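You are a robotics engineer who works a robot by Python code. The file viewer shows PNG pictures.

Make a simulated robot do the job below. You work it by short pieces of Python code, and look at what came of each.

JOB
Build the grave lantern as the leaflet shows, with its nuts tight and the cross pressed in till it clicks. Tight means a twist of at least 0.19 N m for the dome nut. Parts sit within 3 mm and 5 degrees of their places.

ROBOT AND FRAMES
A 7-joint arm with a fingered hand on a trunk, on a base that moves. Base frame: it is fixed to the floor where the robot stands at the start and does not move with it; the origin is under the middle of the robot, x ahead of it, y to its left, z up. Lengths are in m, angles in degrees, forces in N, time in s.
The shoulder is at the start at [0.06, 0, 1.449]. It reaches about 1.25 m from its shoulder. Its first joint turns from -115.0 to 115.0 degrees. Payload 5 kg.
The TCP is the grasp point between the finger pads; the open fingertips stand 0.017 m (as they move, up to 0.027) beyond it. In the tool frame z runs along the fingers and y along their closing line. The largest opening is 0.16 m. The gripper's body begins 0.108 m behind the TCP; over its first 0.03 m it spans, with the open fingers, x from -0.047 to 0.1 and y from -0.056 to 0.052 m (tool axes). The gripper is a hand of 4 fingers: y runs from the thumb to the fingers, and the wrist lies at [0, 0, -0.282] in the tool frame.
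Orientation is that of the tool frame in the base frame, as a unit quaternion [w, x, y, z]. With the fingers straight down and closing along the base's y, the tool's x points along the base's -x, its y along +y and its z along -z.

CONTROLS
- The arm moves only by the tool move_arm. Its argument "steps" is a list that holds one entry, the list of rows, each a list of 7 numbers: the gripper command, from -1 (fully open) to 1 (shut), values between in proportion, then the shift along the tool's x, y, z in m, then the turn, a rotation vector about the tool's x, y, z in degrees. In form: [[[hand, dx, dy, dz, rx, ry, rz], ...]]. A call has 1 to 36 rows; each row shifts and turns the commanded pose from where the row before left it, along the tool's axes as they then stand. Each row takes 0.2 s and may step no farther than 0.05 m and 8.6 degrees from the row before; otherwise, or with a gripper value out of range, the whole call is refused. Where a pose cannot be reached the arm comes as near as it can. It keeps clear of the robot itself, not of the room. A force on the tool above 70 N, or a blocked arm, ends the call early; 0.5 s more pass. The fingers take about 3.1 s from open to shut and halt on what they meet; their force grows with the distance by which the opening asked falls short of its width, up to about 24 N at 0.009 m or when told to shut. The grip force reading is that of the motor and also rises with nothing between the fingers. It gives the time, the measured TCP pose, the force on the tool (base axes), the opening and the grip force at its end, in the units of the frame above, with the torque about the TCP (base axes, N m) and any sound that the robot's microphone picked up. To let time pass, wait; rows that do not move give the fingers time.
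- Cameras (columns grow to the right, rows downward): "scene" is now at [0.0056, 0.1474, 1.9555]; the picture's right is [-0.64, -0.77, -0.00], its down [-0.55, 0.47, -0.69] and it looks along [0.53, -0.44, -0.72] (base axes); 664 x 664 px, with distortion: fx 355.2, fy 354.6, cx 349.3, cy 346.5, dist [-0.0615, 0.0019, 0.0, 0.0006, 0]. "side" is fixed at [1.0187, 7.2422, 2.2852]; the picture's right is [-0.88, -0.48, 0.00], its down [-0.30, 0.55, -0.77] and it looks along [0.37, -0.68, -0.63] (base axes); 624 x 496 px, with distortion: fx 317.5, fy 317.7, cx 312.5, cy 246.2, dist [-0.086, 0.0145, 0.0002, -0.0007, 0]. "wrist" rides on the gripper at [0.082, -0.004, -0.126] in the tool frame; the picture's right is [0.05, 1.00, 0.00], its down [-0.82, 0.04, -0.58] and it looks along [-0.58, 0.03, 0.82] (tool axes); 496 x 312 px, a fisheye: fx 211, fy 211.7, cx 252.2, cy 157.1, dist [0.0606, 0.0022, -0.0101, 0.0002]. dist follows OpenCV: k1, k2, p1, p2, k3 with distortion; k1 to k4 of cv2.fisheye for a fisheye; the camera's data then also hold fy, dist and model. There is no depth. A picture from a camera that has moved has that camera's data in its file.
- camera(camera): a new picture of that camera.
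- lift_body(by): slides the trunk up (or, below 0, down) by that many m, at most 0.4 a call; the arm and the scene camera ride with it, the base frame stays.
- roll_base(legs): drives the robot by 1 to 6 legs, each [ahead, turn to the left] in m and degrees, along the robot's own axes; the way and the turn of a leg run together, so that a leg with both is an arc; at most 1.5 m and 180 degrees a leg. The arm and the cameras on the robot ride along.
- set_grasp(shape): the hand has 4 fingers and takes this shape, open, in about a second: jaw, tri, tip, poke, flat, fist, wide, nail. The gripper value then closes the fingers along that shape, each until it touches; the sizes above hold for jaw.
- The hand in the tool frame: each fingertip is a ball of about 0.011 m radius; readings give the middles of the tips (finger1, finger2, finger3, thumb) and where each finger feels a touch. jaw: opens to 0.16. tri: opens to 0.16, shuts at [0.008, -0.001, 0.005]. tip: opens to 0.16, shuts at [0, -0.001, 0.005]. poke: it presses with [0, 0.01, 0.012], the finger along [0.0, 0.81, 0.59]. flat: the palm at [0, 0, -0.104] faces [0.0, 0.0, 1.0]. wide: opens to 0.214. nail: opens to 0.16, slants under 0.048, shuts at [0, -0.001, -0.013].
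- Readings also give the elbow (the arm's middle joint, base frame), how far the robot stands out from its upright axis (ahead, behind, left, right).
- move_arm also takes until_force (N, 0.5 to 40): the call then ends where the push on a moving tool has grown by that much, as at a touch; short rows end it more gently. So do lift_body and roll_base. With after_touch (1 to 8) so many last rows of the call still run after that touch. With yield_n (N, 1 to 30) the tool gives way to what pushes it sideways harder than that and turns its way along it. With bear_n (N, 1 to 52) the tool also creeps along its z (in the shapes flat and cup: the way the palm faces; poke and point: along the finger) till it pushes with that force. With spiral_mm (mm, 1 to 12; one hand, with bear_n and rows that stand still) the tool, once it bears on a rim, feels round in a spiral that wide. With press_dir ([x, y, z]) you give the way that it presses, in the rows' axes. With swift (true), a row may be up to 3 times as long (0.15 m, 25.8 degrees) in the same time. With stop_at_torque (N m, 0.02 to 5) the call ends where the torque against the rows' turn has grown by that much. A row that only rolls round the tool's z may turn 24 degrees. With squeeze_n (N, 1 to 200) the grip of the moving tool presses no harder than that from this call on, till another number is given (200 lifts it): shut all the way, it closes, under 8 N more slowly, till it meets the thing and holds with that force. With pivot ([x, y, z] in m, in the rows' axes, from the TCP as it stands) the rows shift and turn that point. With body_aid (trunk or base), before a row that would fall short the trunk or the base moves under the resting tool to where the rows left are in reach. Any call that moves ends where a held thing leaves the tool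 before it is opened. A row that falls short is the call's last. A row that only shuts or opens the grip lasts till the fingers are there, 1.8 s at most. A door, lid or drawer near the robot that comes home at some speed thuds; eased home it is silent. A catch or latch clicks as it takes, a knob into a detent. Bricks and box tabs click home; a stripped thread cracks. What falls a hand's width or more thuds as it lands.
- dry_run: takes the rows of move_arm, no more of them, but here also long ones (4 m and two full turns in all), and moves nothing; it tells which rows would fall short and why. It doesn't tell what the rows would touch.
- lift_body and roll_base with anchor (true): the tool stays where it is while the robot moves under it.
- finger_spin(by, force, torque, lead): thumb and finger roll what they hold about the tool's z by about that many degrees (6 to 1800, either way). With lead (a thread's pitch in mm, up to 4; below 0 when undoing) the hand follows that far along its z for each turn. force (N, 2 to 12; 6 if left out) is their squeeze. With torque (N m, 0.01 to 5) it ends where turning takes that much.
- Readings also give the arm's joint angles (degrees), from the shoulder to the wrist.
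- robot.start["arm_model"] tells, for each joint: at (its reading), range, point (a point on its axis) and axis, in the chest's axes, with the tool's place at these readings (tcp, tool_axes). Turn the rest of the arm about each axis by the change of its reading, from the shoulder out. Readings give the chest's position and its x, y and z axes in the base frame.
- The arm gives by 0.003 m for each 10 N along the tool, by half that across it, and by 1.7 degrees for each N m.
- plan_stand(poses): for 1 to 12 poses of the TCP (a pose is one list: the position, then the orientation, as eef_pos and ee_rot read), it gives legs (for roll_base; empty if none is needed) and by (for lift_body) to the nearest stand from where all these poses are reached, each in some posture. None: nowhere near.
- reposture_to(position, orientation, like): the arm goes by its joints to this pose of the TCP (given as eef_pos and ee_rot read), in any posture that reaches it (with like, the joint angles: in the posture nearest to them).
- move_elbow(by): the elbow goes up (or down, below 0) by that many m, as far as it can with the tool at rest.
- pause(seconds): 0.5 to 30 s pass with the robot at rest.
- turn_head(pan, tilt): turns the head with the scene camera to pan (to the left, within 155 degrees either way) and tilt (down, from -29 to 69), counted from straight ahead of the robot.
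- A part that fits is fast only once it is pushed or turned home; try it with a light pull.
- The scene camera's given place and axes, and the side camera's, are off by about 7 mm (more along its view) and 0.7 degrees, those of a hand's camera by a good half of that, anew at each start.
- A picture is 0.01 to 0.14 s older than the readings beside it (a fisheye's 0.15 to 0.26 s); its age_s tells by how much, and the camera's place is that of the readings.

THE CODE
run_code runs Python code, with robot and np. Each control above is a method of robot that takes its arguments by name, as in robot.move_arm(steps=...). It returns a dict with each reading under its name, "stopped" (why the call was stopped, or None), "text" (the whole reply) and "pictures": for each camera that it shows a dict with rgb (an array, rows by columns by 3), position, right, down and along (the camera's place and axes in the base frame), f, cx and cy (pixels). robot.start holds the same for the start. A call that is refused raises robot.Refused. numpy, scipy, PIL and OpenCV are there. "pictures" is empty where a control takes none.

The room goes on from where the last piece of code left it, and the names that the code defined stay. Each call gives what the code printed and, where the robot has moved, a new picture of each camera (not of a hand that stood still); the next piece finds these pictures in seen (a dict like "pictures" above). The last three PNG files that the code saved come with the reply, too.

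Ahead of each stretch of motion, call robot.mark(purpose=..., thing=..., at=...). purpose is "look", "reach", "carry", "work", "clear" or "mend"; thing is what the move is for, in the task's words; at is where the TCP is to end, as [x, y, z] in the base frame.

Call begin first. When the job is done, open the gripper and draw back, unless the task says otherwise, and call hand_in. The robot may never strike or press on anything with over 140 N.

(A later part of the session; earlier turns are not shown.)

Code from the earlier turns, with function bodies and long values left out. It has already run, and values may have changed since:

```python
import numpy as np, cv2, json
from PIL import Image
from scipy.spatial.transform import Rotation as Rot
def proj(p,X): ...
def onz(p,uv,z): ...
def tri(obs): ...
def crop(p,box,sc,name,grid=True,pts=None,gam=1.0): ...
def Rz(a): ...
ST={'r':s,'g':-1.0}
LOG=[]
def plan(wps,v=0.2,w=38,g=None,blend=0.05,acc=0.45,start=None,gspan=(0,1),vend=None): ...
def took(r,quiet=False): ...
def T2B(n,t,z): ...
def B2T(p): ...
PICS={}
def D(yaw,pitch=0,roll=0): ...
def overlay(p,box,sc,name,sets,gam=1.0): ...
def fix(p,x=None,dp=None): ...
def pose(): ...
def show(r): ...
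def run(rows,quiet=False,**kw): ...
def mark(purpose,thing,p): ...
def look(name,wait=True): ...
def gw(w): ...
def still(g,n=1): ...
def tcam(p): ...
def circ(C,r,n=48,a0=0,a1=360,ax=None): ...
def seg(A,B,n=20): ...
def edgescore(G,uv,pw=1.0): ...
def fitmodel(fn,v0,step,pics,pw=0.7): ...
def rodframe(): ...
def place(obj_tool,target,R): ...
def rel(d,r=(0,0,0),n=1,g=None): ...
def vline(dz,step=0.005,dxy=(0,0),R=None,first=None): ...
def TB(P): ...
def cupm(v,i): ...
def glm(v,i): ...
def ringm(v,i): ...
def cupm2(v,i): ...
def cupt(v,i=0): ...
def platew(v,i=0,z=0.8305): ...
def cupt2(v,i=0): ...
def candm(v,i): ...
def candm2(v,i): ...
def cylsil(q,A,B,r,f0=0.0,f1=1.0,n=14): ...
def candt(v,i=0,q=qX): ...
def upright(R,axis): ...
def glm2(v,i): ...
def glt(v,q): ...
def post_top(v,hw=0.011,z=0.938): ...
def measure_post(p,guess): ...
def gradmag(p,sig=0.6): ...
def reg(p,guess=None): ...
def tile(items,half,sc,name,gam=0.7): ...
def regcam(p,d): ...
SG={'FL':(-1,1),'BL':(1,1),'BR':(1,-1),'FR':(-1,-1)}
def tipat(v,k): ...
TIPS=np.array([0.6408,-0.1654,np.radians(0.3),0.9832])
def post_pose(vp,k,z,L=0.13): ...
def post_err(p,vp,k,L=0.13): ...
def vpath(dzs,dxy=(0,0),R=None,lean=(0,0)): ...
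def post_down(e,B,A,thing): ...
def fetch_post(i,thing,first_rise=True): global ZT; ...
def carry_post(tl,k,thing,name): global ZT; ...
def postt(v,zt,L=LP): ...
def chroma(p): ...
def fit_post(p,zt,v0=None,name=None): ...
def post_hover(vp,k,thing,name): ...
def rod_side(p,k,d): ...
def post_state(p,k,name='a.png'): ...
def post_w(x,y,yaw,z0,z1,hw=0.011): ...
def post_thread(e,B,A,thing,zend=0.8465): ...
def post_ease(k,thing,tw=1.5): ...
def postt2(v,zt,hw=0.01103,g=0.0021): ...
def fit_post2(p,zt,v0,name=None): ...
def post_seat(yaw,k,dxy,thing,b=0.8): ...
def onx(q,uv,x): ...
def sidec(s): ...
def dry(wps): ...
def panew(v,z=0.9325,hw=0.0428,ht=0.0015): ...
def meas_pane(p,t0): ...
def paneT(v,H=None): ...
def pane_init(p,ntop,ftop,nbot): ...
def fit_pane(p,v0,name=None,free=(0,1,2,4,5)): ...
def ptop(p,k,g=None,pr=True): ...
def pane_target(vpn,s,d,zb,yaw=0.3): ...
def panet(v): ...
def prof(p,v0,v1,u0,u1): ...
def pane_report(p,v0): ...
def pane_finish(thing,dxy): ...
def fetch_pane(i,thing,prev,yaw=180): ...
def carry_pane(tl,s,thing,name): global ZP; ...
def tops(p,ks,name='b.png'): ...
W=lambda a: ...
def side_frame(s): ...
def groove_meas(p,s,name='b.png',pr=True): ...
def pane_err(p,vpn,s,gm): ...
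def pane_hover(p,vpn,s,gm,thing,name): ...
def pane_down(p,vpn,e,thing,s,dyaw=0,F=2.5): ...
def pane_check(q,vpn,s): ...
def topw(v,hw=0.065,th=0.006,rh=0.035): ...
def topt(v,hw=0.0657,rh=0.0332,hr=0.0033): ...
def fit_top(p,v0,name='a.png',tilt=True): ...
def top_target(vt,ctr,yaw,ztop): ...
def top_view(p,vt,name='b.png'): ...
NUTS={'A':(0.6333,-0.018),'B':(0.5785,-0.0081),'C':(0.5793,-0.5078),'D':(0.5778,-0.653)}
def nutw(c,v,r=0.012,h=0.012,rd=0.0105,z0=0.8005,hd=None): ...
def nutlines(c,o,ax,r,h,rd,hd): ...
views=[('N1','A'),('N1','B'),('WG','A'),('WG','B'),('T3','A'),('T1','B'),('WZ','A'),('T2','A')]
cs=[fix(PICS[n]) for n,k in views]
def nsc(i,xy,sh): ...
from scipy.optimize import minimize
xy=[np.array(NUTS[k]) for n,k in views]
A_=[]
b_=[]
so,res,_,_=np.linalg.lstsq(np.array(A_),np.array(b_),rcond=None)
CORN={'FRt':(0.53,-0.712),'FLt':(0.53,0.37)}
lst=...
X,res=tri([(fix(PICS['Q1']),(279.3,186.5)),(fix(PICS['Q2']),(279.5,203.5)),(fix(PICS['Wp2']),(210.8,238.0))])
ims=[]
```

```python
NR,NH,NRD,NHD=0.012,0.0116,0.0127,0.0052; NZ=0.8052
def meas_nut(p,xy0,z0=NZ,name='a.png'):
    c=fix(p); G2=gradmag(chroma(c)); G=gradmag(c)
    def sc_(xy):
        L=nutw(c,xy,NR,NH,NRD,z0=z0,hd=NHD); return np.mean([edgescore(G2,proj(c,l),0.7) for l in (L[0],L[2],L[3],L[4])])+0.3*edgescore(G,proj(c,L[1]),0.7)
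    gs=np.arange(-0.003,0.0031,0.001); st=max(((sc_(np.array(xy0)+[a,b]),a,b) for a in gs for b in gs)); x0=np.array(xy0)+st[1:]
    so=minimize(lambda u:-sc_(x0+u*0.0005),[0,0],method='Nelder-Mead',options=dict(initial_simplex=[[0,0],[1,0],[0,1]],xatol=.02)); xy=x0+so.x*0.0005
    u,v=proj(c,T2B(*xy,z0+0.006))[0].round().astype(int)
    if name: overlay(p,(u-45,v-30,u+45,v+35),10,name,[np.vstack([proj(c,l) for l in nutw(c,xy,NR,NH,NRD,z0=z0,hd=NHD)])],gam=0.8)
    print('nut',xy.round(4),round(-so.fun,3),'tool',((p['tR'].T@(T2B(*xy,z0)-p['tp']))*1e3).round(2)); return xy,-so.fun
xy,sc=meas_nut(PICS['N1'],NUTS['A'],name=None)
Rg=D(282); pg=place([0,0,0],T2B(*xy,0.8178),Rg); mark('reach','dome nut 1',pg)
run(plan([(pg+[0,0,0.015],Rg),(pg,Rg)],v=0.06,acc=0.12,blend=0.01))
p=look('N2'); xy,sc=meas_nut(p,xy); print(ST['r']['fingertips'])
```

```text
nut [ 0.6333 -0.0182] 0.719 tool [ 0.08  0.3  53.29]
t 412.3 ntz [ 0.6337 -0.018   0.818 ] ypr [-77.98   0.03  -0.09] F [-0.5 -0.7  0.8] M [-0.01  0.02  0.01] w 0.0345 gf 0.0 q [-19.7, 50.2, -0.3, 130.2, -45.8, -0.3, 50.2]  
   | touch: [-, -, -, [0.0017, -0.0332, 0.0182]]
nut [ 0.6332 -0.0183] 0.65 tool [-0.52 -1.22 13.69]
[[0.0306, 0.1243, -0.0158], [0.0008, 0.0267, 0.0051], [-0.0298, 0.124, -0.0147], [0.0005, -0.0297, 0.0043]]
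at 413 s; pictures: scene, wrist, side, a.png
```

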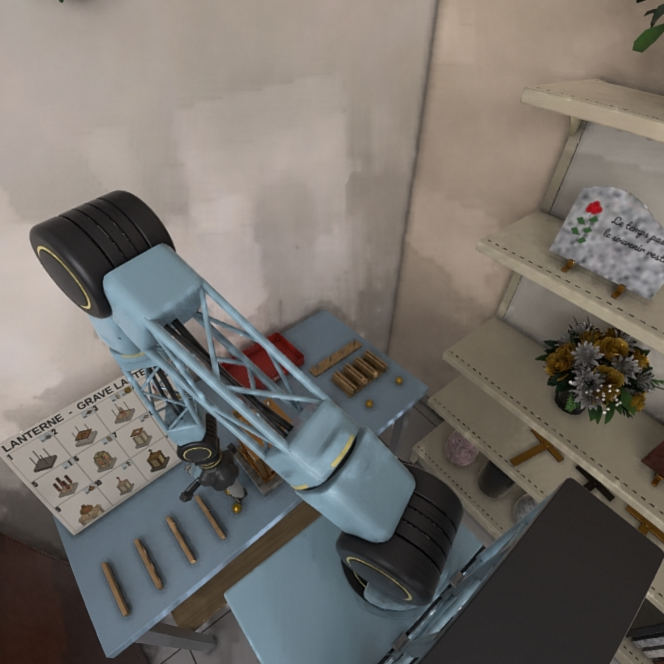

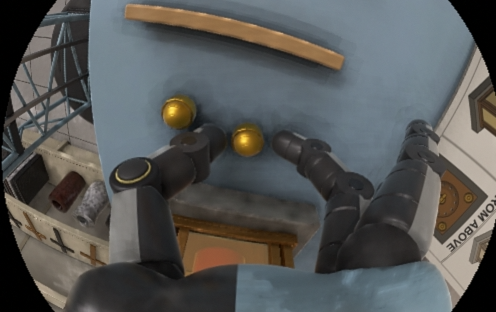

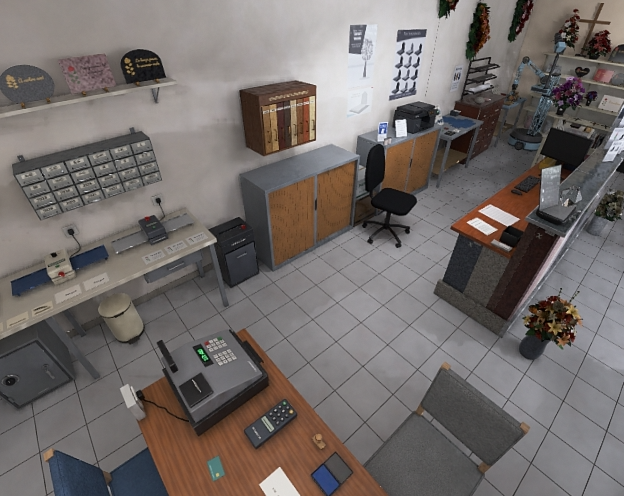

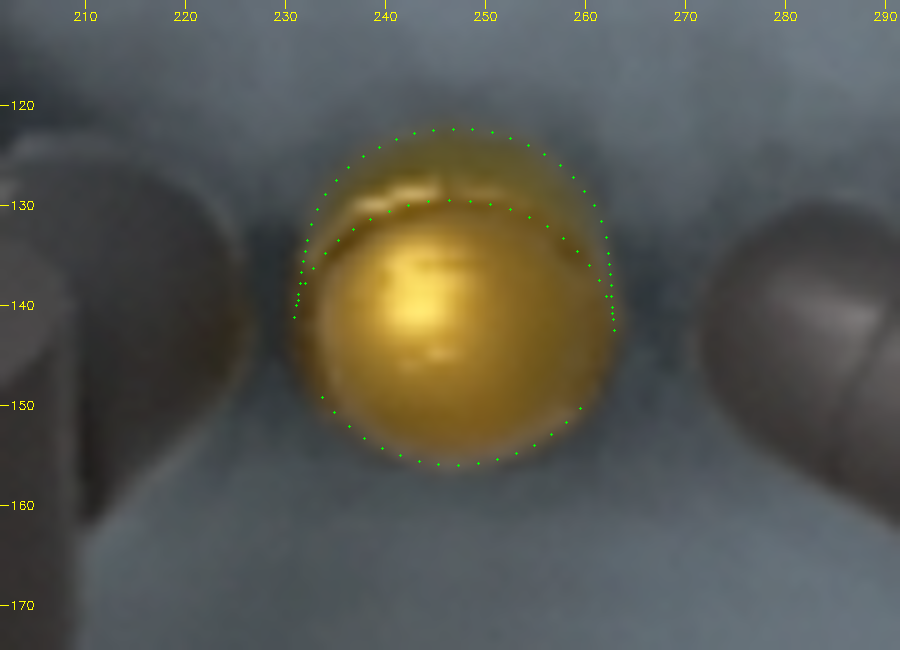

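```python
ZN=0.0137
def nutt(q,v):
    x,y,z,rx,ry=v[:5]; ax=Rot.from_rotvec([rx,ry,0]).apply([0,0,-1.]); return nutlines(q,np.array([x,y,z]),ax,NR,NH,NRD,NHD)
def fit_nut(p,v0,name='a.png',free=(0,1)):
    q=tcam(p); G2=gradmag(chroma(q)); G=gradmag(q); free=list(free); st=np.array([.0005,.0005,.0005,.03,.03])[free]
    def mk(u): v=np.array(v0,float); v[free]+=u*st; return v
    def sc_(u):
        L=nutt(q,mk(u)); return np.mean([edgescore(G2,proj(q,l),0.7) for l in (L[0],L[0],L[2],L[3],L[4],L[4])])+0.3*edgescore(G,proj(q,L[1]),0.7)
    n=len(free); u0=max((np.r_[a,b,np.zeros(n-2)] for a in range(-4,5,2) for b in range(-4,5,2)),key=sc_)
    so=minimize(lambda u:-sc_(u),u0,method='Nelder-Mead',options=dict(initial_simplex=u0+np.vstack([np.zeros(n),np.eye(n)]),xatol=.02)); v=mk(so.x)
    print('nut in tool',(v*[1e3,1e3,1e3,57.3,57.3]).round(2),round(-so.fun,3))
    if name: overlay(p,(205,95,295,170),10,name,[np.vstack([proj(q,l) for l in nutt(q,v)]),np.vstack([proj(fix(p),circ(TB(tipat(TIPS,k)),.0018,16)) for k in SG])],gam=0.8)
    return v,-so.fun
p0,R0=pose(); mark('reach','dome nut 1',p0)
run(rel([-0.0003,-0.0007,-0.0003],g=gw(0.028))+still(gw(0.008)),squeeze_n=9); print(ST['r']['fingertips'])
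if ST['r']['gripper_force']>5 and ST['r']['width']>0.015:
    p0,R0=pose(); tp=tipat(TIPS,'BL'); Rt=D(300); ph=T2B(tp[0],tp[1],0.9832+0.018+0.018)
    mark('carry','dome nut 1',ph)
    run(plan([(p0+[0,0,0.03],R0),(T2B(0.645,-0.012,1.03),D(288)),(ph+[0,0,0.012],Rt),(ph,Rt)],v=0.17,acc=0.25,blend=[0.02,0.04,0.012]))
    p=look('N3'); vn,sc=fit_nut(p,[0,0,ZN,0,0]); fit_nut(p,vn,'b.png',(0,1,2,3,4)); print(ST['r']['fingertips'])
```

```text
t 414.4 ntz [ 0.6335 -0.0186  0.8188] ypr [-77.94   0.1   -0.17] F [-0.9 -1.   1.8] M [-0.01  0.05 -0.01] w 0.0242 gf 8.2 q [-19.9, 50.2, -0.6, 130.4, -45.7, -0.5, 50.2]  
   | touch: [-, [0.0016, 0.0109, 0.0045], -, [-0.0011, -0.0163, 0.007]]
[[0.0302, 0.1092, -0.0044], [0.0007, 0.0185, 0.0055], [-0.0304, 0.1098, -0.0031], [0.0001, -0.0236, 0.0023]]
t 417.7 ntz [ 0.6904 -0.1161  1.0185] ypr [-60.24   0.    -0.07] F [-1.   0.1 -0.1] M [ 0.02 -0.   -0.02] w 0.0234 gf 9.0 q [24.8, 31.4, 36.2, 129.5, -38.2, 29.9, 8.9]  
   | touch: [-, [-0.0001, 0.012, 0.0048], -, [-0.0019, -0.0125, 0.0047]]
nut in tool [ 0.61 -0.13 13.7   0.    0.  ] 0.464
nut in tool [ -9.66  -0.67  26.26  -0.01 -12.45] 0.513
[[0.0292, 0.0951, 0.0047], [0.0007, 0.0185, 0.0055], [-0.0299, 0.0954, 0.0052], [0.0001, -0.0236, 0.0023]]
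at 418 s; pictures: scene, wrist, side, a.png, b.png
```

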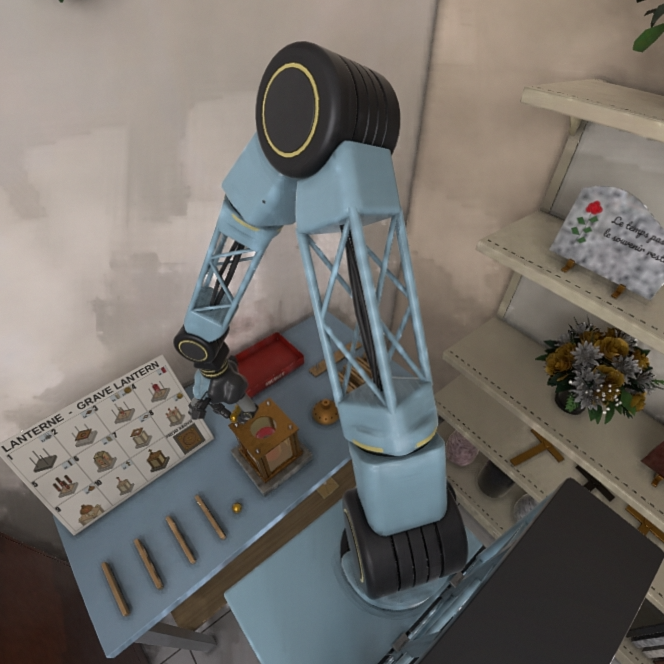

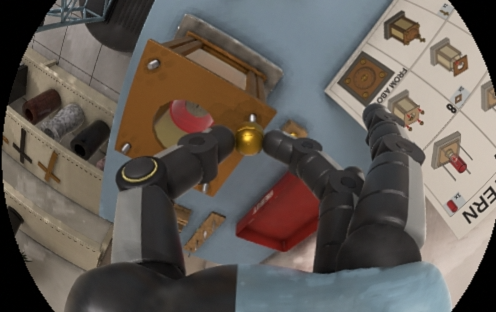

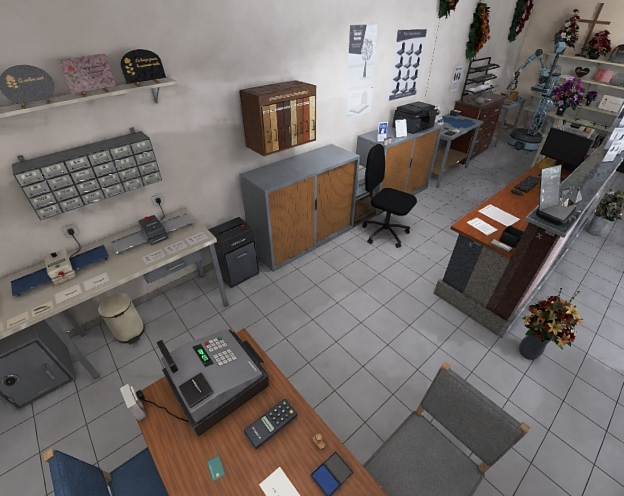

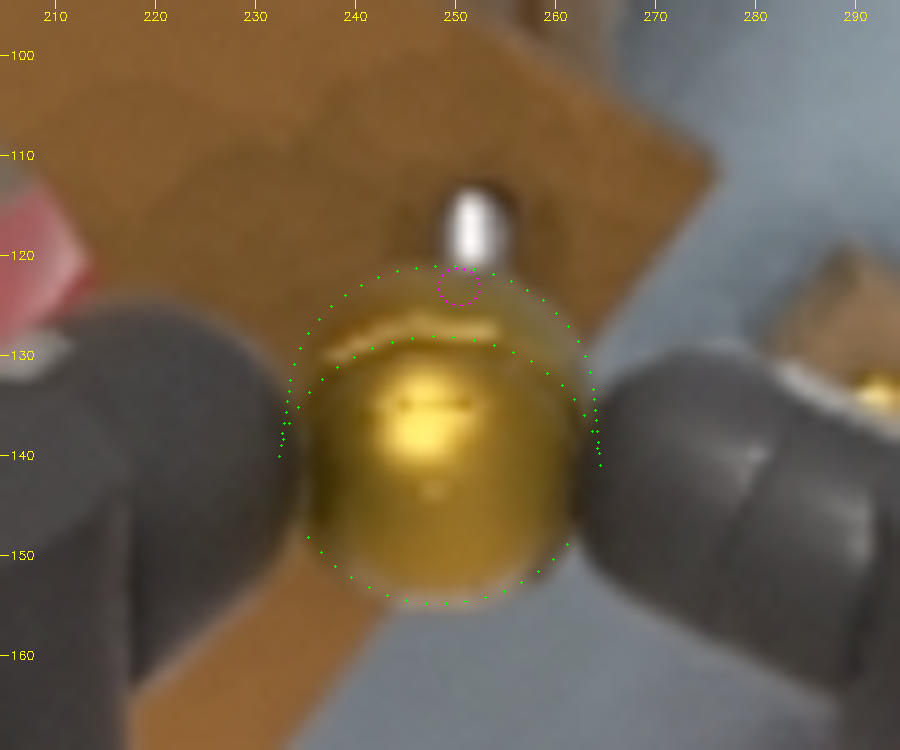

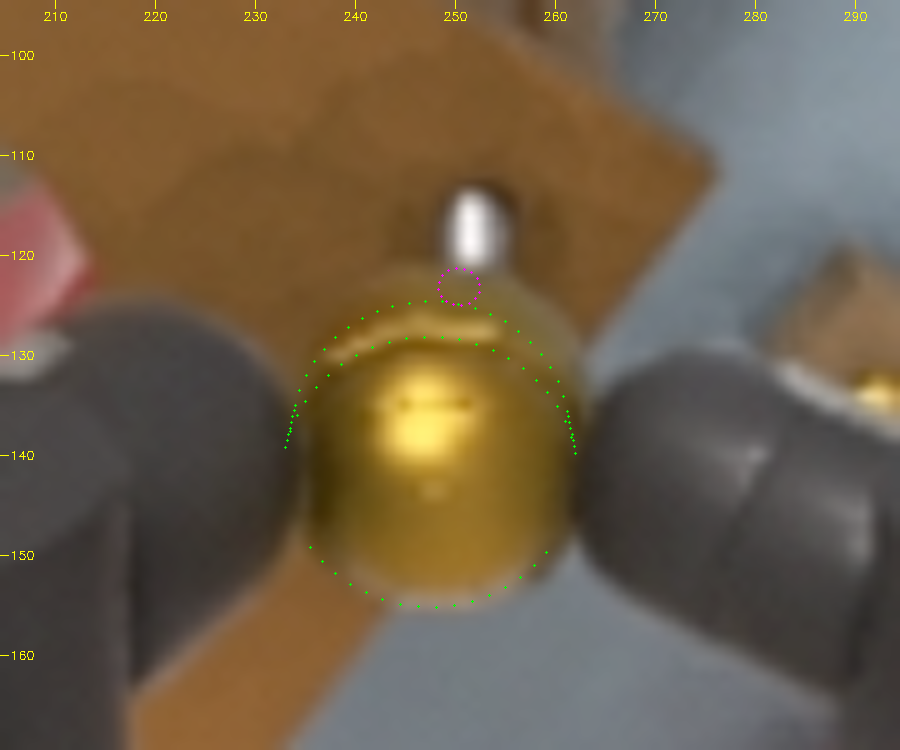

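```python
ZPL=0.9692
def rodw(c,xy,r=0.003):
    o=TB([xy[0],xy[1],ZPL]); L=nutlines(c,o,np.array([0,0,1.]),r,0.009,0.002,0.01); return [L[0],L[2],L[3]]
def meas_rod(p,k,name='a.png'):
    c=fix(p); cc=chroma(c); tp=tipat(TIPS,k); G2=gradmag(cc)
    def plate(v): return topw([v[0],v[1],v[2],ZPL],hw=0.0657,rh=0.0332)[:5]
    q=tcam(p); a=p['rgb'].astype(float)
    v,sc=fitmodel(lambda v,i:plate(v),[TIPS[0],TIPS[1],0.005],[.0007,.0007,.005],[cc])
    gs=np.arange(-0.003,0.0031,0.0005); f=lambda xy:np.mean([edgescore(G2,proj(c,l),0.7) for l in rodw(c,xy)])
    st=max(((f(tp[:2]+[a,b]),a,b) for a in gs for b in gs)); x0=tp[:2]+st[1:]
    so=minimize(lambda u:-f(x0+u*0.0003),[0,0],method='Nelder-Mead',options=dict(initial_simplex=[[0,0],[1,0],[0,1]],xatol=.02)); xy=x0+so.x*0.0003
    hp=v[:2]+(Rz(np.degrees(v[2]))@[.05*(1 if k[0]=='B' else -1),.05*(1 if k[1]=='L' else -1),0])[:2]
    print('rod d',((xy-tp[:2])*1e3).round(2),round(-so.fun,3),'plate hole d',((hp-tp[:2])*1e3).round(2),'plate',v.round(4),round(sc,3))
    if name:
        u,v_=proj(c,TB(tp))[0].round().astype(int)
        overlay(p,(u-20,v_-25,u+20,v_+10),20,name,[np.vstack([proj(c,l) for l in rodw(c,xy)]),proj(c,circ(TB([*hp,ZPL]),.00355,24))],gam=0.7)
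        overlay(p,(100,20,320,220),5,'b.png',[np.vstack([proj(c,l) for l in plate(v)]),np.vstack([proj(c,circ(TB(tipat(TIPS,j)+[*(xy-tp[:2]),0]),.0018,12)) for j in SG])],gam=0.7)
    return xy,hp
rxy,hp=meas_rod(p,'BL')
```

```text
rod d [1.07 1.39] 0.513 plate hole d [1.88 1.37] plate [ 0.6426 -0.164   0.0043] 0.494
at 418 s; pictures: a.png, b.png
```

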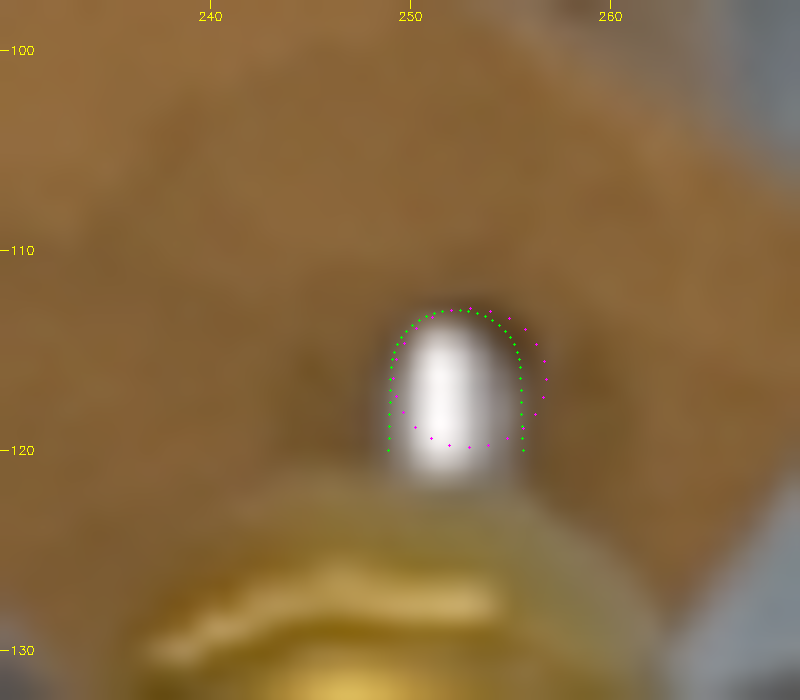

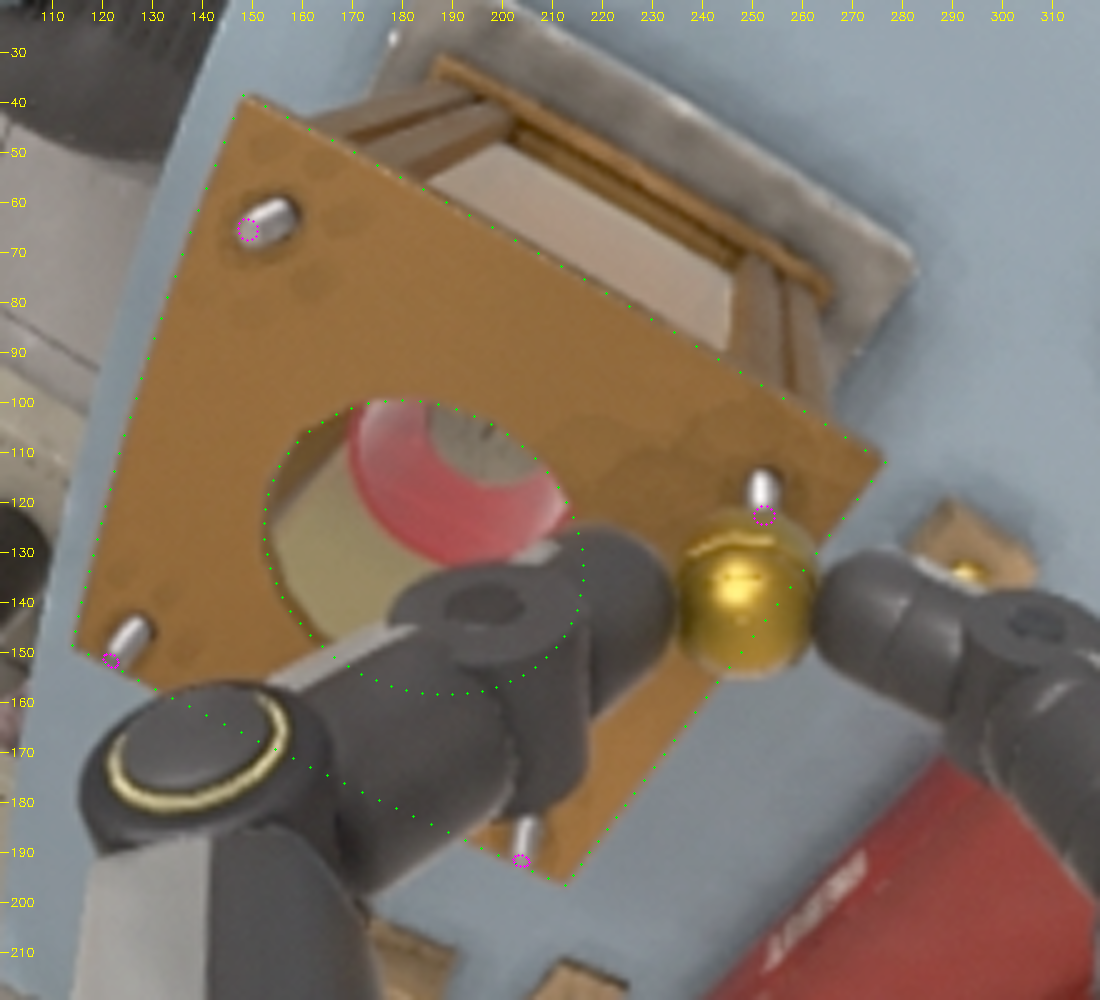

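```python
def plate_reg(p,v0):
    c=fix(p); v,sc=fitmodel(lambda v,i:topw([v[0],v[1],v[2],ZPL],hw=0.0657,rh=0.0332)[:5],v0,[.0007,.0007,.005],[chroma(c)]); return v,sc
def nut_hover(p,vn,rxy,yaw,thing,name):
    pl0,_=plate_reg(p,[TIPS[0]+.001,TIPS[1]+.001,0.005]); Rt=D(yaw); nb=np.array([vn[0]-0.0002,vn[1],0.0186])
    pt=place(nb,T2B(*rxy,0.9832+0.002),Rt); mark('carry',thing,pt)
    run(plan([(pt+[0,0,0.006],Rt),(pt,Rt)],v=0.04,acc=0.08,w=5,blend=0.004))
    q=look(name); v,sc=fit_nut(q,vn,'a.png'); pl1,s=plate_reg(q,pl0); nb=np.array([(v[0]+vn[0])/2-0.0002,(v[1]+vn[1])/2,0.0186])
    B=B2T(q['tp']+q['tR']@nb); e=rxy+(pl1-pl0)[:2]-B[:2]; print('plate shift',((pl1-pl0)[:2]*1e3).round(2),round(s,3),'nut base',B,'err',(e*1e3).round(2)); return q,v,e
p,vn,e=nut_hover(p,vn,rxy,300,'dome nut 1','N4')
```

```text
t 419.5 ntz [ 0.6915 -0.1141  1.0042] ypr [-59.93  -0.02   0.16] F [ 0.3  0.2 -0.6] M [0.   0.   0.01] w 0.0234 gf 9.4 q [23.2, 32.7, 34.5, 129.6, -40.0, 28.0, 10.1]  
   | touch: [-, [0.0013, 0.0103, 0.0052], -, [-0.0016, -0.0129, 0.0034]]
nut in tool [ 0.44 -0.42 13.7   0.    0.  ] 0.417
plate shift [-0.84 -1.11] 0.473 nut base [ 0.6906 -0.1138  0.9858] err [ 0.22 -1.03]
at 420 s; pictures: scene, wrist, side, a.png
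```

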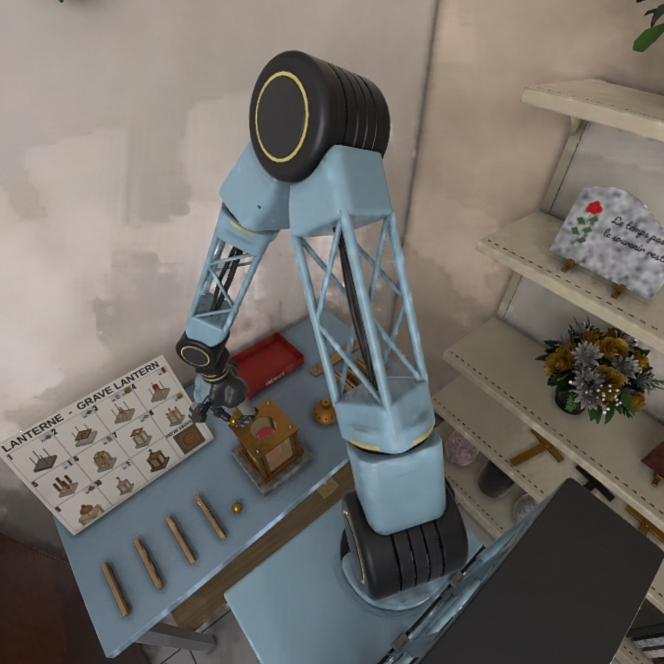

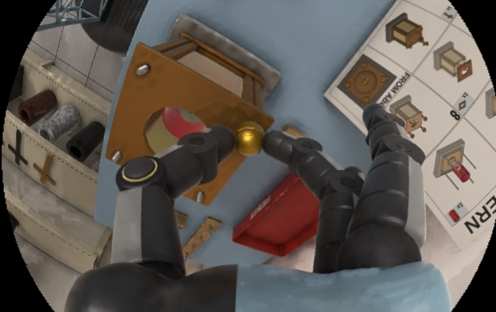

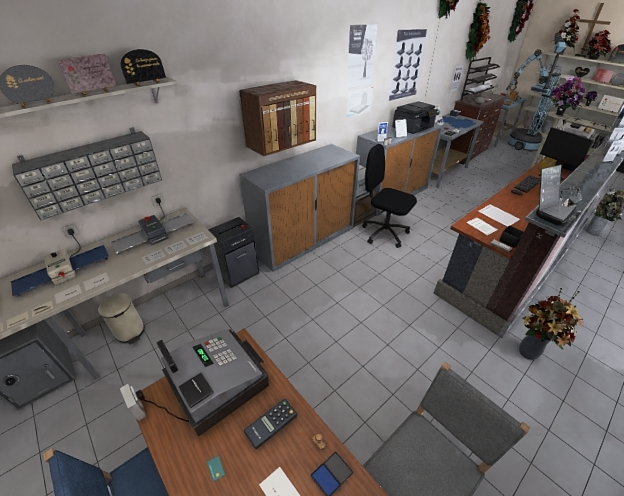

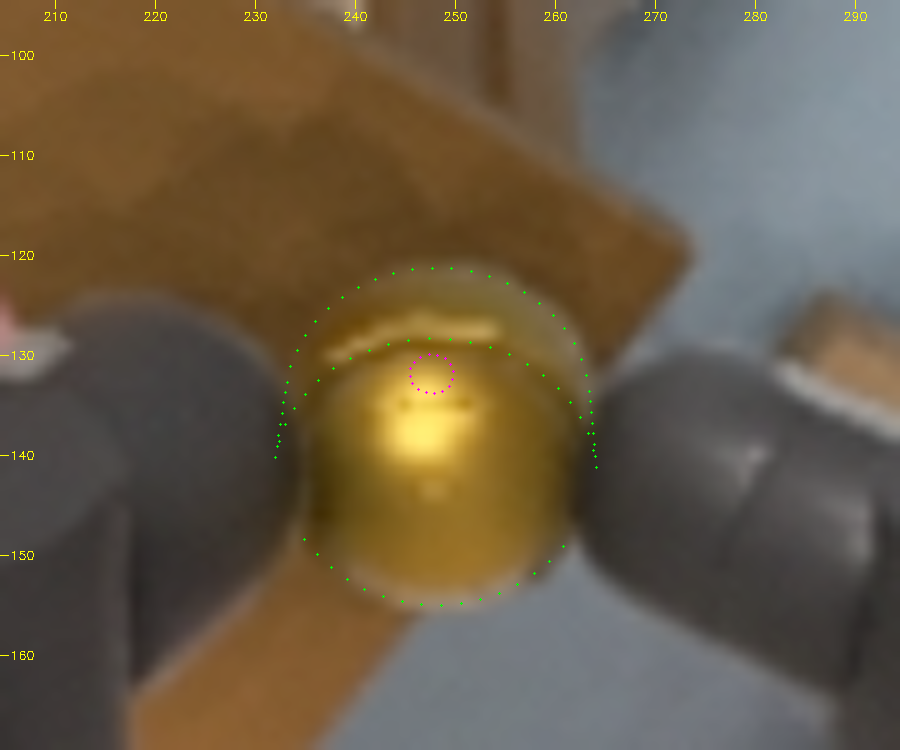

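```python
p0,R0=pose(); mark('carry','dome nut 1',p0+[0,0,-0.006])
r=run(vpath([0.0003,0.0007]+[0.0012]*11,dxy=e*0.9),until_force=3)
p=look('N5'); show(ST['r']); v,sc=fit_nut(p,vn,'a.png'); print(B2T(p['tp']+p['tR']@[v[0],v[1],0.0186]))
crop(seen['scene'] if False else robot.camera(camera='scene')['pictures']['scene'],(205,385,275,455),10,'b.png',gam=0.7)
```

```text
t 423.3 ntz [ 0.6928 -0.1161  0.9922] ypr [-59.93  -0.03   0.42] F [-0.3 -0.1  0.6] M [0.02 0.04 0.  ] w 0.0233 gf 9.5 q [21.9, 33.8, 32.7, 129.5, -41.3, 26.7, 11.2] STOP stopped in row 13: the force on the tool changed by as much as was asked; the commanded pose now lies on the row's line, as far along as the tool got
   | touch: [-, [0.001, 0.0104, 0.005], -, [-0.0022, -0.0131, 0.0041]]
   | stopped in row 13: the force on the tool changed by as much as was asked; the commanded pose now lies on the row's line, as far along as the tool got
t 423.8 ntz [ 0.6925 -0.116   0.9922] ypr [-59.91  -0.05   0.41] F [ 0.3 -0.9  1.3] M [-0.02  0.    0.  ] w 0.0233 gf 8.6 q [21.9, 33.8, 32.7, 129.5, -41.3, 26.7, 11.2]  
   | mean force: [-0.75, 0.12, 0.48]
   | touch: [-, [0.0003, 0.011, 0.005], -, [-0.0022, -0.0128, 0.0034]]
nut in tool [ 0.65 -0.18 13.7   0.    0.  ] 0.403
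[ 0.6921 -0.1154  0.9736]
at 424 s; pictures: scene, wrist, side, a.png, b.png
```

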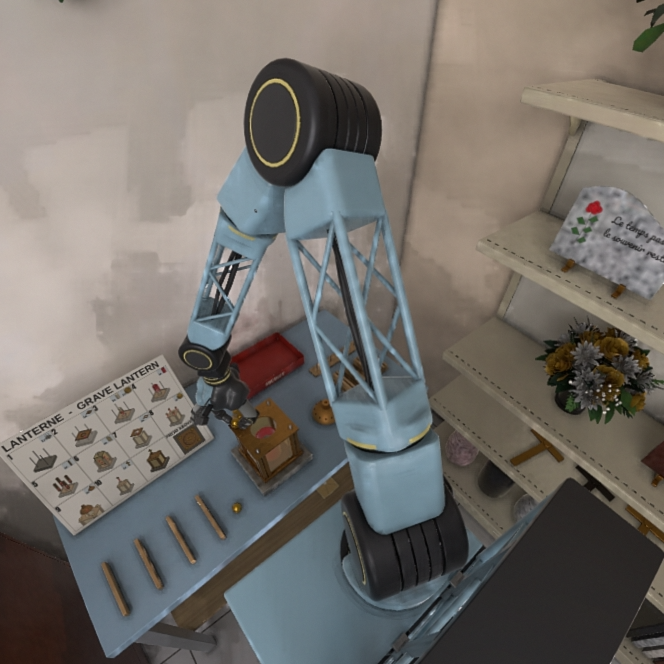

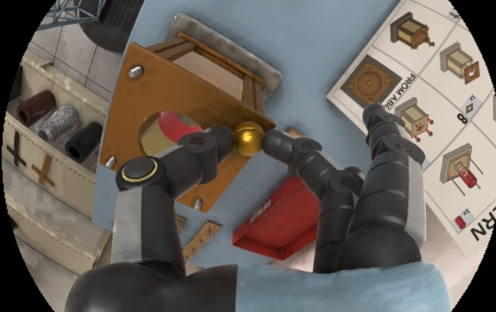

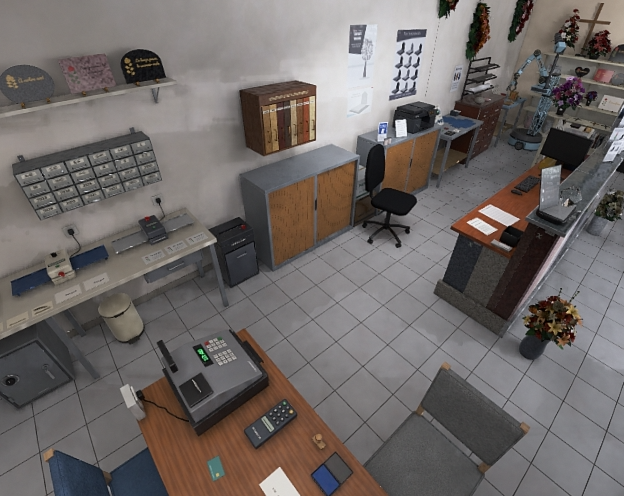

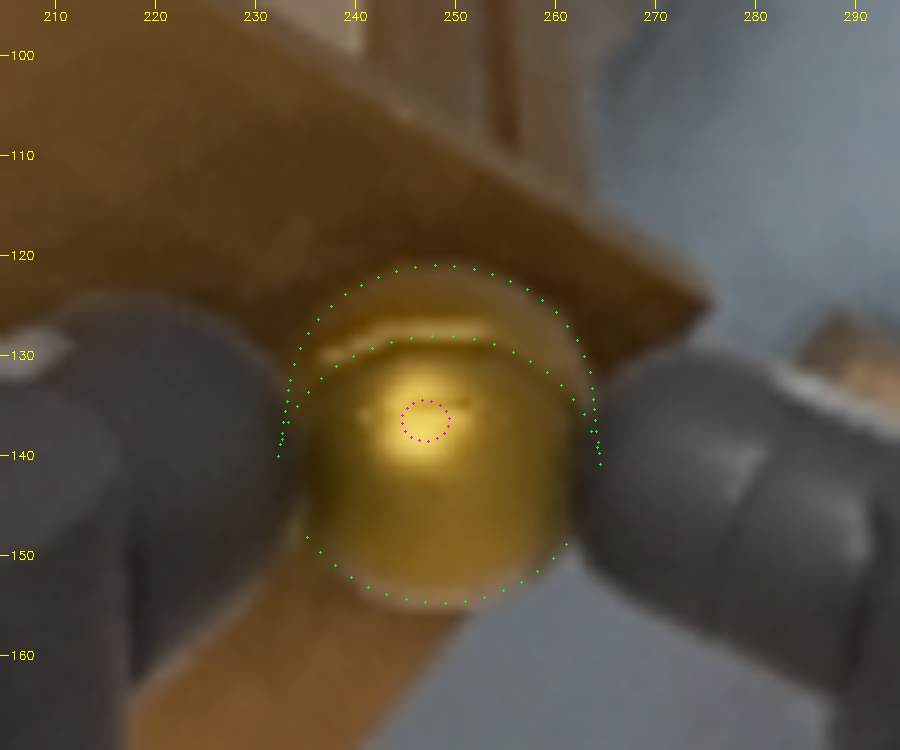

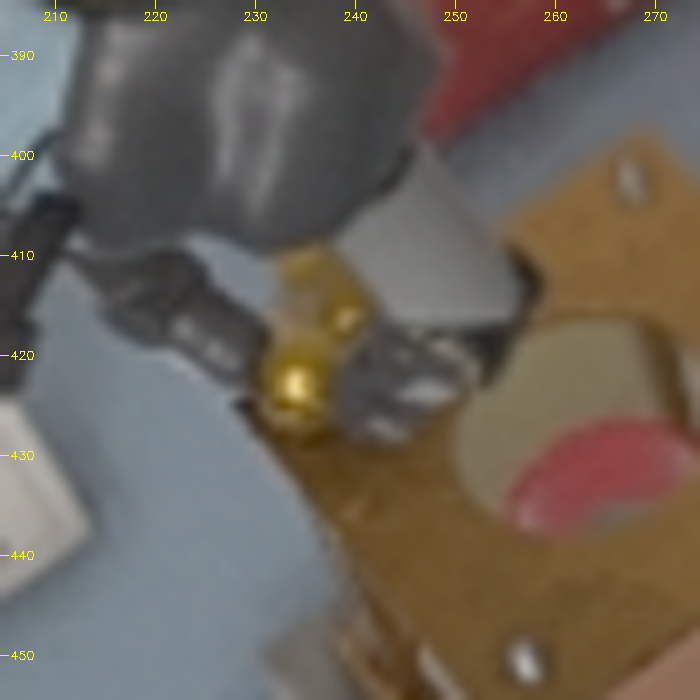

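```python
p0,R0=pose(); mark('work','dome nut 1',p0+[0,0,-0.002])
r=took(robot.finger_spin(by=720,lead=1.0,torque=0.25)); print(r['text'])
def nut_z(p,k,name='a.png',rd=(0.0003,0.0003)):
    c=fix(p); pl,s=plate_reg(p,[TIPS[0]+.001,TIPS[1]+.0005,0.005]); xy0=tipat(TIPS,k)[:2]+pl[:2]-TIPS[:2]+ROFF
    G2=gradmag(chroma(c)); G=gradmag(c); ex=B2T(p['tR'][:,1])[:2]
    def sc_(u):
        L=nutw(c,xy0+ex*u[1],NR,NH,NRD,z0=u[0],hd=NHD); return np.mean([edgescore(G2,proj(c,l),0.7) for l in (L[0],L[0],L[2],L[3],L[4],L[4])])+0.3*edgescore(G,proj(c,L[1]),0.7)
    u0=np.array(max(((z,b) for z in np.arange(0.966,0.984,0.001) for b in(-.001,0,.001)),key=sc_))
    so=minimize(lambda u:-sc_(u0+u*0.0005),[0,0],method='Nelder-Mead',options=dict(initial_simplex=[[0,0],[1,0],[0,1]],xatol=.02)); u=u0+so.x*0.0005
    print('nut band bottom z',u[0].round(4),'side',(u[1]*1e3).round(2),round(-so.fun,3),'plate',pl.round(4))
    if name: overlay(p,(205,95,295,170),10,name,[np.vstack([proj(c,l) for l in nutw(c,xy0+ex*u[1],NR,NH,NRD,z0=u[0],hd=NHD)])],gam=0.7)
    return u[0]
ROFF=np.array([-0.0007,0.0])
nut_z(PICS['N5'],'BL',None); p=look('N6'); nut_z(p,'BL'); fit_nut(p,vn,None)
```

```text
t 466.0 ntz [ 0.6914 -0.1151  1.0066] ypr [-130.17    0.19    0.24] F [ 2.  -1.1  1.7] M [0.   0.   0.02] w 0.0051 gf 4.6 q [-12.2, 27.9, -6.5, 129.4, 7.2, 23.0, 37.0] STOP the grip shut on nothing
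   | mean force: [0.55, -0.32, 1.79]
   | touch: [-, [-0.0002, 0.0076, 0.0146], -, [0.0004, -0.0057, 0.0124]]
   | fingers rolled: 600.0
   | strokes: 5
   | stopped: the grip shut on nothing
time_s: 466.0
eef_pos: [0.6245, -0.3183, 1.0065]
ee_rot: [0.003, 0.961, 0.278, -0.001]
contact_force: [1.6, -1.7, 1.7]
mean force: [0.55, -0.32, 1.79]
moment: [0.0, 0.0, 0.02]
width: 0.0051
gripper_force: 4.6
shape: tip
fingertips: [[0.0306, 0.11, -0.004], [-0.0005, 0.0119, 0.0053], [-0.0291, 0.1103, -0.0043], [-0.0004, -0.013, 0.0038]]
touch: [-, [-0.0002, 0.0076, 0.0146], -, [0.0004, -0.0057, 0.0124]]
joint angles: [-12.2, 27.9, -6.5, 129.4, 7.2, 23.0, 37.0]
elbow: [0.4149, -0.2455, 1.6964]
trunk travel left (down, up): [-0.629, 0.361]
robot x, y, heading: [0.0932, -0.1811, -20.6]
stands out: [0.67, 0.31, 0.35, 0.35]
chest position: [0.0923, -0.1769, 1.2746]
chest axes: [[0.9359, -0.3523, 0.0], [0.3523, 0.9359, -0.0001], [0.0001, 0.0, 1.0]]
head pan, tilt: [-40.1, 46.4]
fingers rolled: 600.0
strokes: 5
stopped: the grip shut on nothing
nut band bottom z 0.9789 side 0.03 0.4 plate [ 0.6428 -0.1655  0.0066]
nut band bottom z 0.9649 side 1.23 0.234 plate [ 0.6412 -0.165   0.0095]
nut in tool [ 0.06 -2.32 13.7   0.    0.  ] 0.186
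at 467 s; pictures: scene, wrist, side, a.png
```

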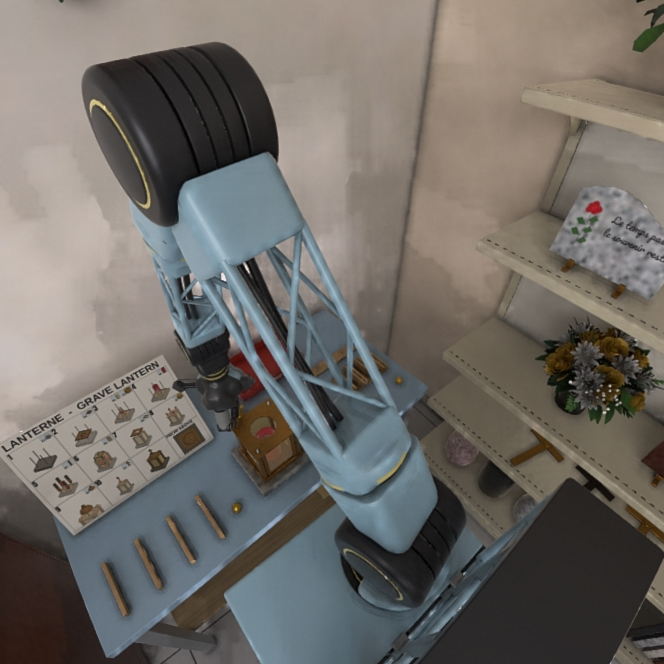

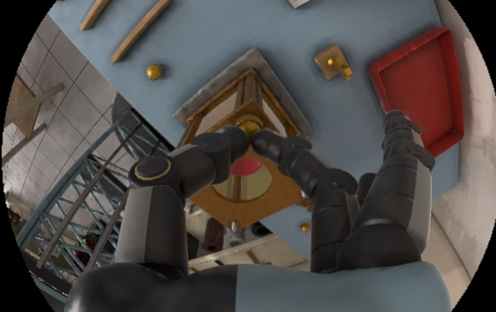

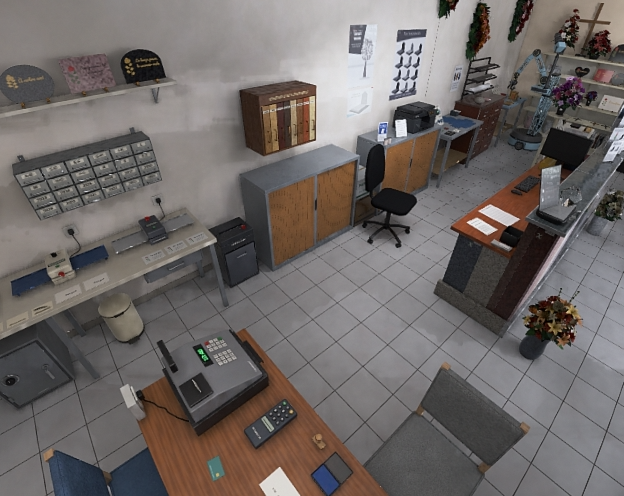

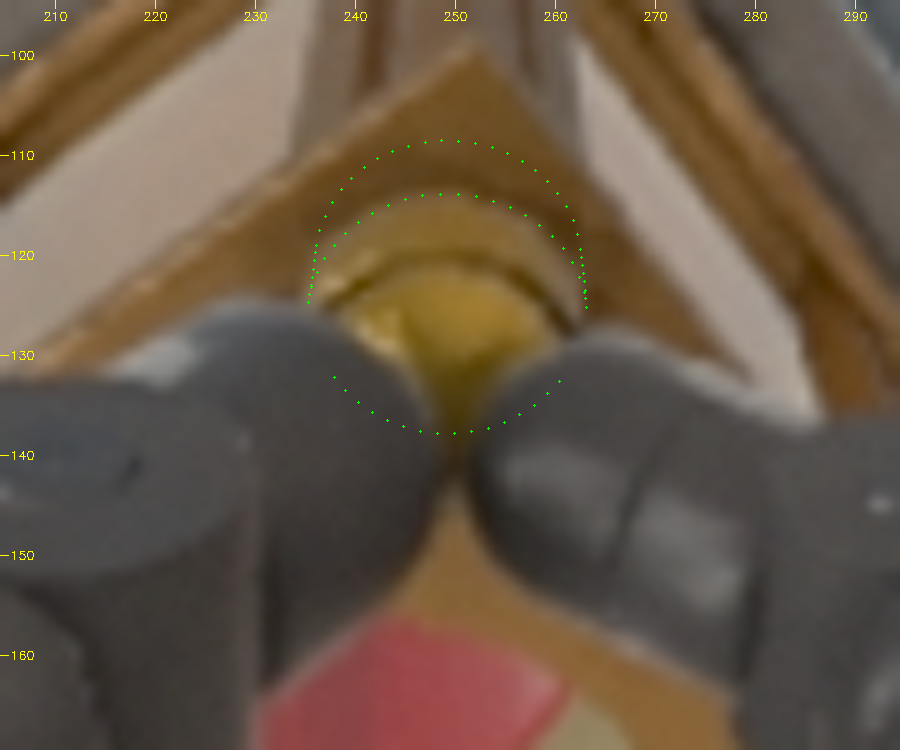

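```python
ST['g']=gw(0.005)
rxy=tipat(TIPS,'BL')[:2]+[0.0003,0.0002]; Rg=D(290); pg=place([0,0,0],T2B(*rxy,0.9880),Rg)
p0,R0=pose(); mark('mend','dome nut 1',pg)
run(still(gw(0.033))+[],squeeze_n=9)
p0,R0=pose(); run(plan([(pg+[0,0,0.014],Rg),(pg,Rg)],v=0.06,w=40,acc=0.12,blend=0.008))
p=look('N7'); show(ST['r']); nut_z(p,'BL'); fit_nut(p,[0,0,0.012,0,0],None)
```

```text
t 468.2 ntz [ 0.6913 -0.1147  1.0064] ypr [-130.15    0.15    0.2 ] F [-0.6 -0.1  0.1] M [ 0.01 -0.04 -0.02] w 0.0329 gf 0.0 q [-12.2, 27.9, -6.4, 129.4, 7.3, 23.0, 36.9]  
   | mean force: [0.14, -0.14, 1.07]
t 470.8 ntz [ 0.6909 -0.1149  0.9884] ypr [-69.88  -0.11  -0.01] F [-0.2  0.7  0.3] M [ 0.02 -0.    0.  ] w 0.033 gf 0.2 q [0.9, 30.1, 8.4, 129.4, -11.1, 21.2, -6.5]  
t 471.3 ntz [ 0.691  -0.115   0.9884] ypr [-69.91  -0.16  -0.02] F [0.4 0.2 2.7] M [-0.01  0.07  0.  ] w 0.0333 gf 0.0 q [0.8, 30.2, 8.3, 129.3, -11.1, 21.2, -6.4]  
   | mean force: [-0.63, -0.12, 1.17]
   | touch: [-, -, -, [-0.0035, -0.0332, 0.0176]]
nut band bottom z 0.9842 side -0.24 0.422 plate [ 0.6421 -0.1647  0.0033]
nut in tool [-0.6   0.47 12.    0.    0.  ] 0.434
at 471 s; pictures: scene, wrist, side, a.png
```

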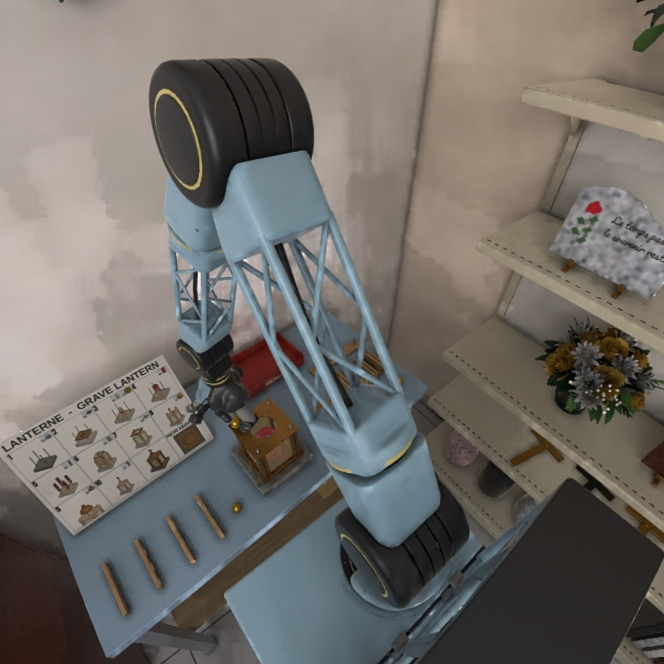

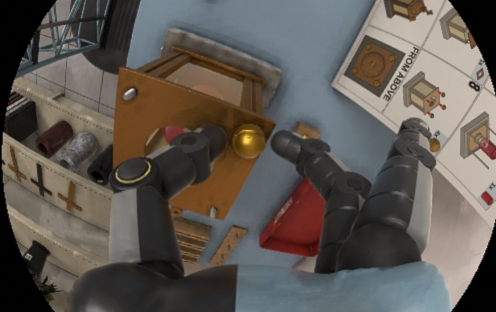

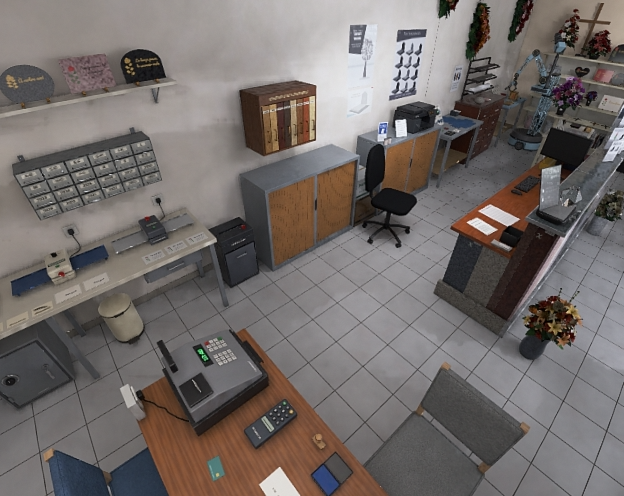

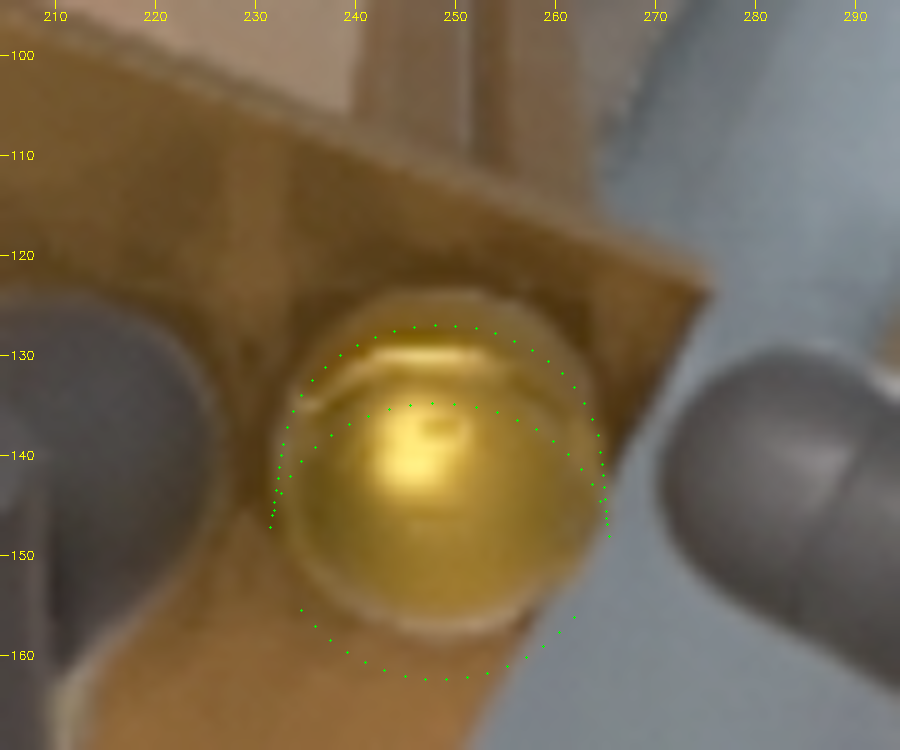

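```python
ZPL=0.9698
def nut_z(p,k,name='a.png',lo=0.972,hi=0.981):
    c=fix(p); pl,s=plate_reg(p,[TIPS[0]+.001,TIPS[1]+.0005,0.005]); xy0=tipat(TIPS,k)[:2]+pl[:2]-TIPS[:2]+ROFF
    G2=gradmag(chroma(c)); G=gradmag(c); ex=B2T(p['tR'][:,1])[:2]
    def sc_(u):
        L=nutw(c,xy0+ex*u[1],NR,NH,NRD,z0=u[0],hd=NHD); return np.mean([edgescore(G2,proj(c,l),0.7)+edgescore(G,proj(c,l),0.7) for l in (L[0][4:-4],L[4])])
    u0=np.array(max(((z,b) for z in np.arange(lo,hi,0.0005) for b in(-.001,0,.001)),key=sc_))
    so=minimize(lambda u:-sc_(u0+u*0.0003),[0,0],method='Nelder-Mead',options=dict(initial_simplex=[[0,0],[1,0],[0,1]],xatol=.02)); u=u0+so.x*0.0003
    print('nut band bottom z',u[0].round(4),'side',(u[1]*1e3).round(2),round(-so.fun,3),'plate',pl.round(4))
    if name: overlay(p,(205,95,295,170),10,name,[np.vstack([proj(c,l) for l in nutw(c,xy0+ex*u[1],NR,NH,NRD,z0=u[0],hd=NHD)])],gam=0.7)
    return u[0]
for nm in('N5','N6','N7'): nut_z(PICS[nm],'BL',None)
p0,R0=pose(); mark('work','dome nut 1',p0)
r=took(robot.finger_spin(by=720,force=6)); print([l for l in r['text'].split('\n') if l.startswith('fingertips')])
p=look('N8'); nut_z(p,'BL')
```

```text
nut band bottom z 0.9797 side -0.32 0.633 plate [ 0.6429 -0.1652  0.0066]
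nut band bottom z 0.9797 side 0.84 0.391 plate [ 0.6416 -0.1642  0.006 ]
nut band bottom z 0.9789 side -0.06 0.59 plate [ 0.642  -0.1644  0.0035]
t 524.5 ntz [ 0.694  -0.1178  1.0066] ypr [-123.22    0.16    0.6 ] F [ 1.5 -0.9  0.7] M [ 0.03 -0.05  0.03] w 0.0037 gf 4.6 q [-12.7, 27.9, -7.2, 129.3, 7.5, 22.7, 29.6] STOP the grip shut on nothing
   | mean force: [1.26, -1.78, 1.44]
   | touch: [-, [-0.0003, 0.0068, 0.0153], -, [0.0006, -0.0049, 0.0106]]
   | fingers rolled: 590.0
   | strokes: 6
   | stopped: the grip shut on nothing
['fingertips: [[0.0298, 0.1033, -0.0003], [0.0002, 0.0108, 0.0053], [-0.0296, 0.1044, 0.0009], [0.0003, -0.0115, 0.003]]']
nut band bottom z 0.9797 side -0.54 0.343 plate [ 0.6454 -0.1679  0.0487]
at 525 s; pictures: scene, wrist, side, a.png
```

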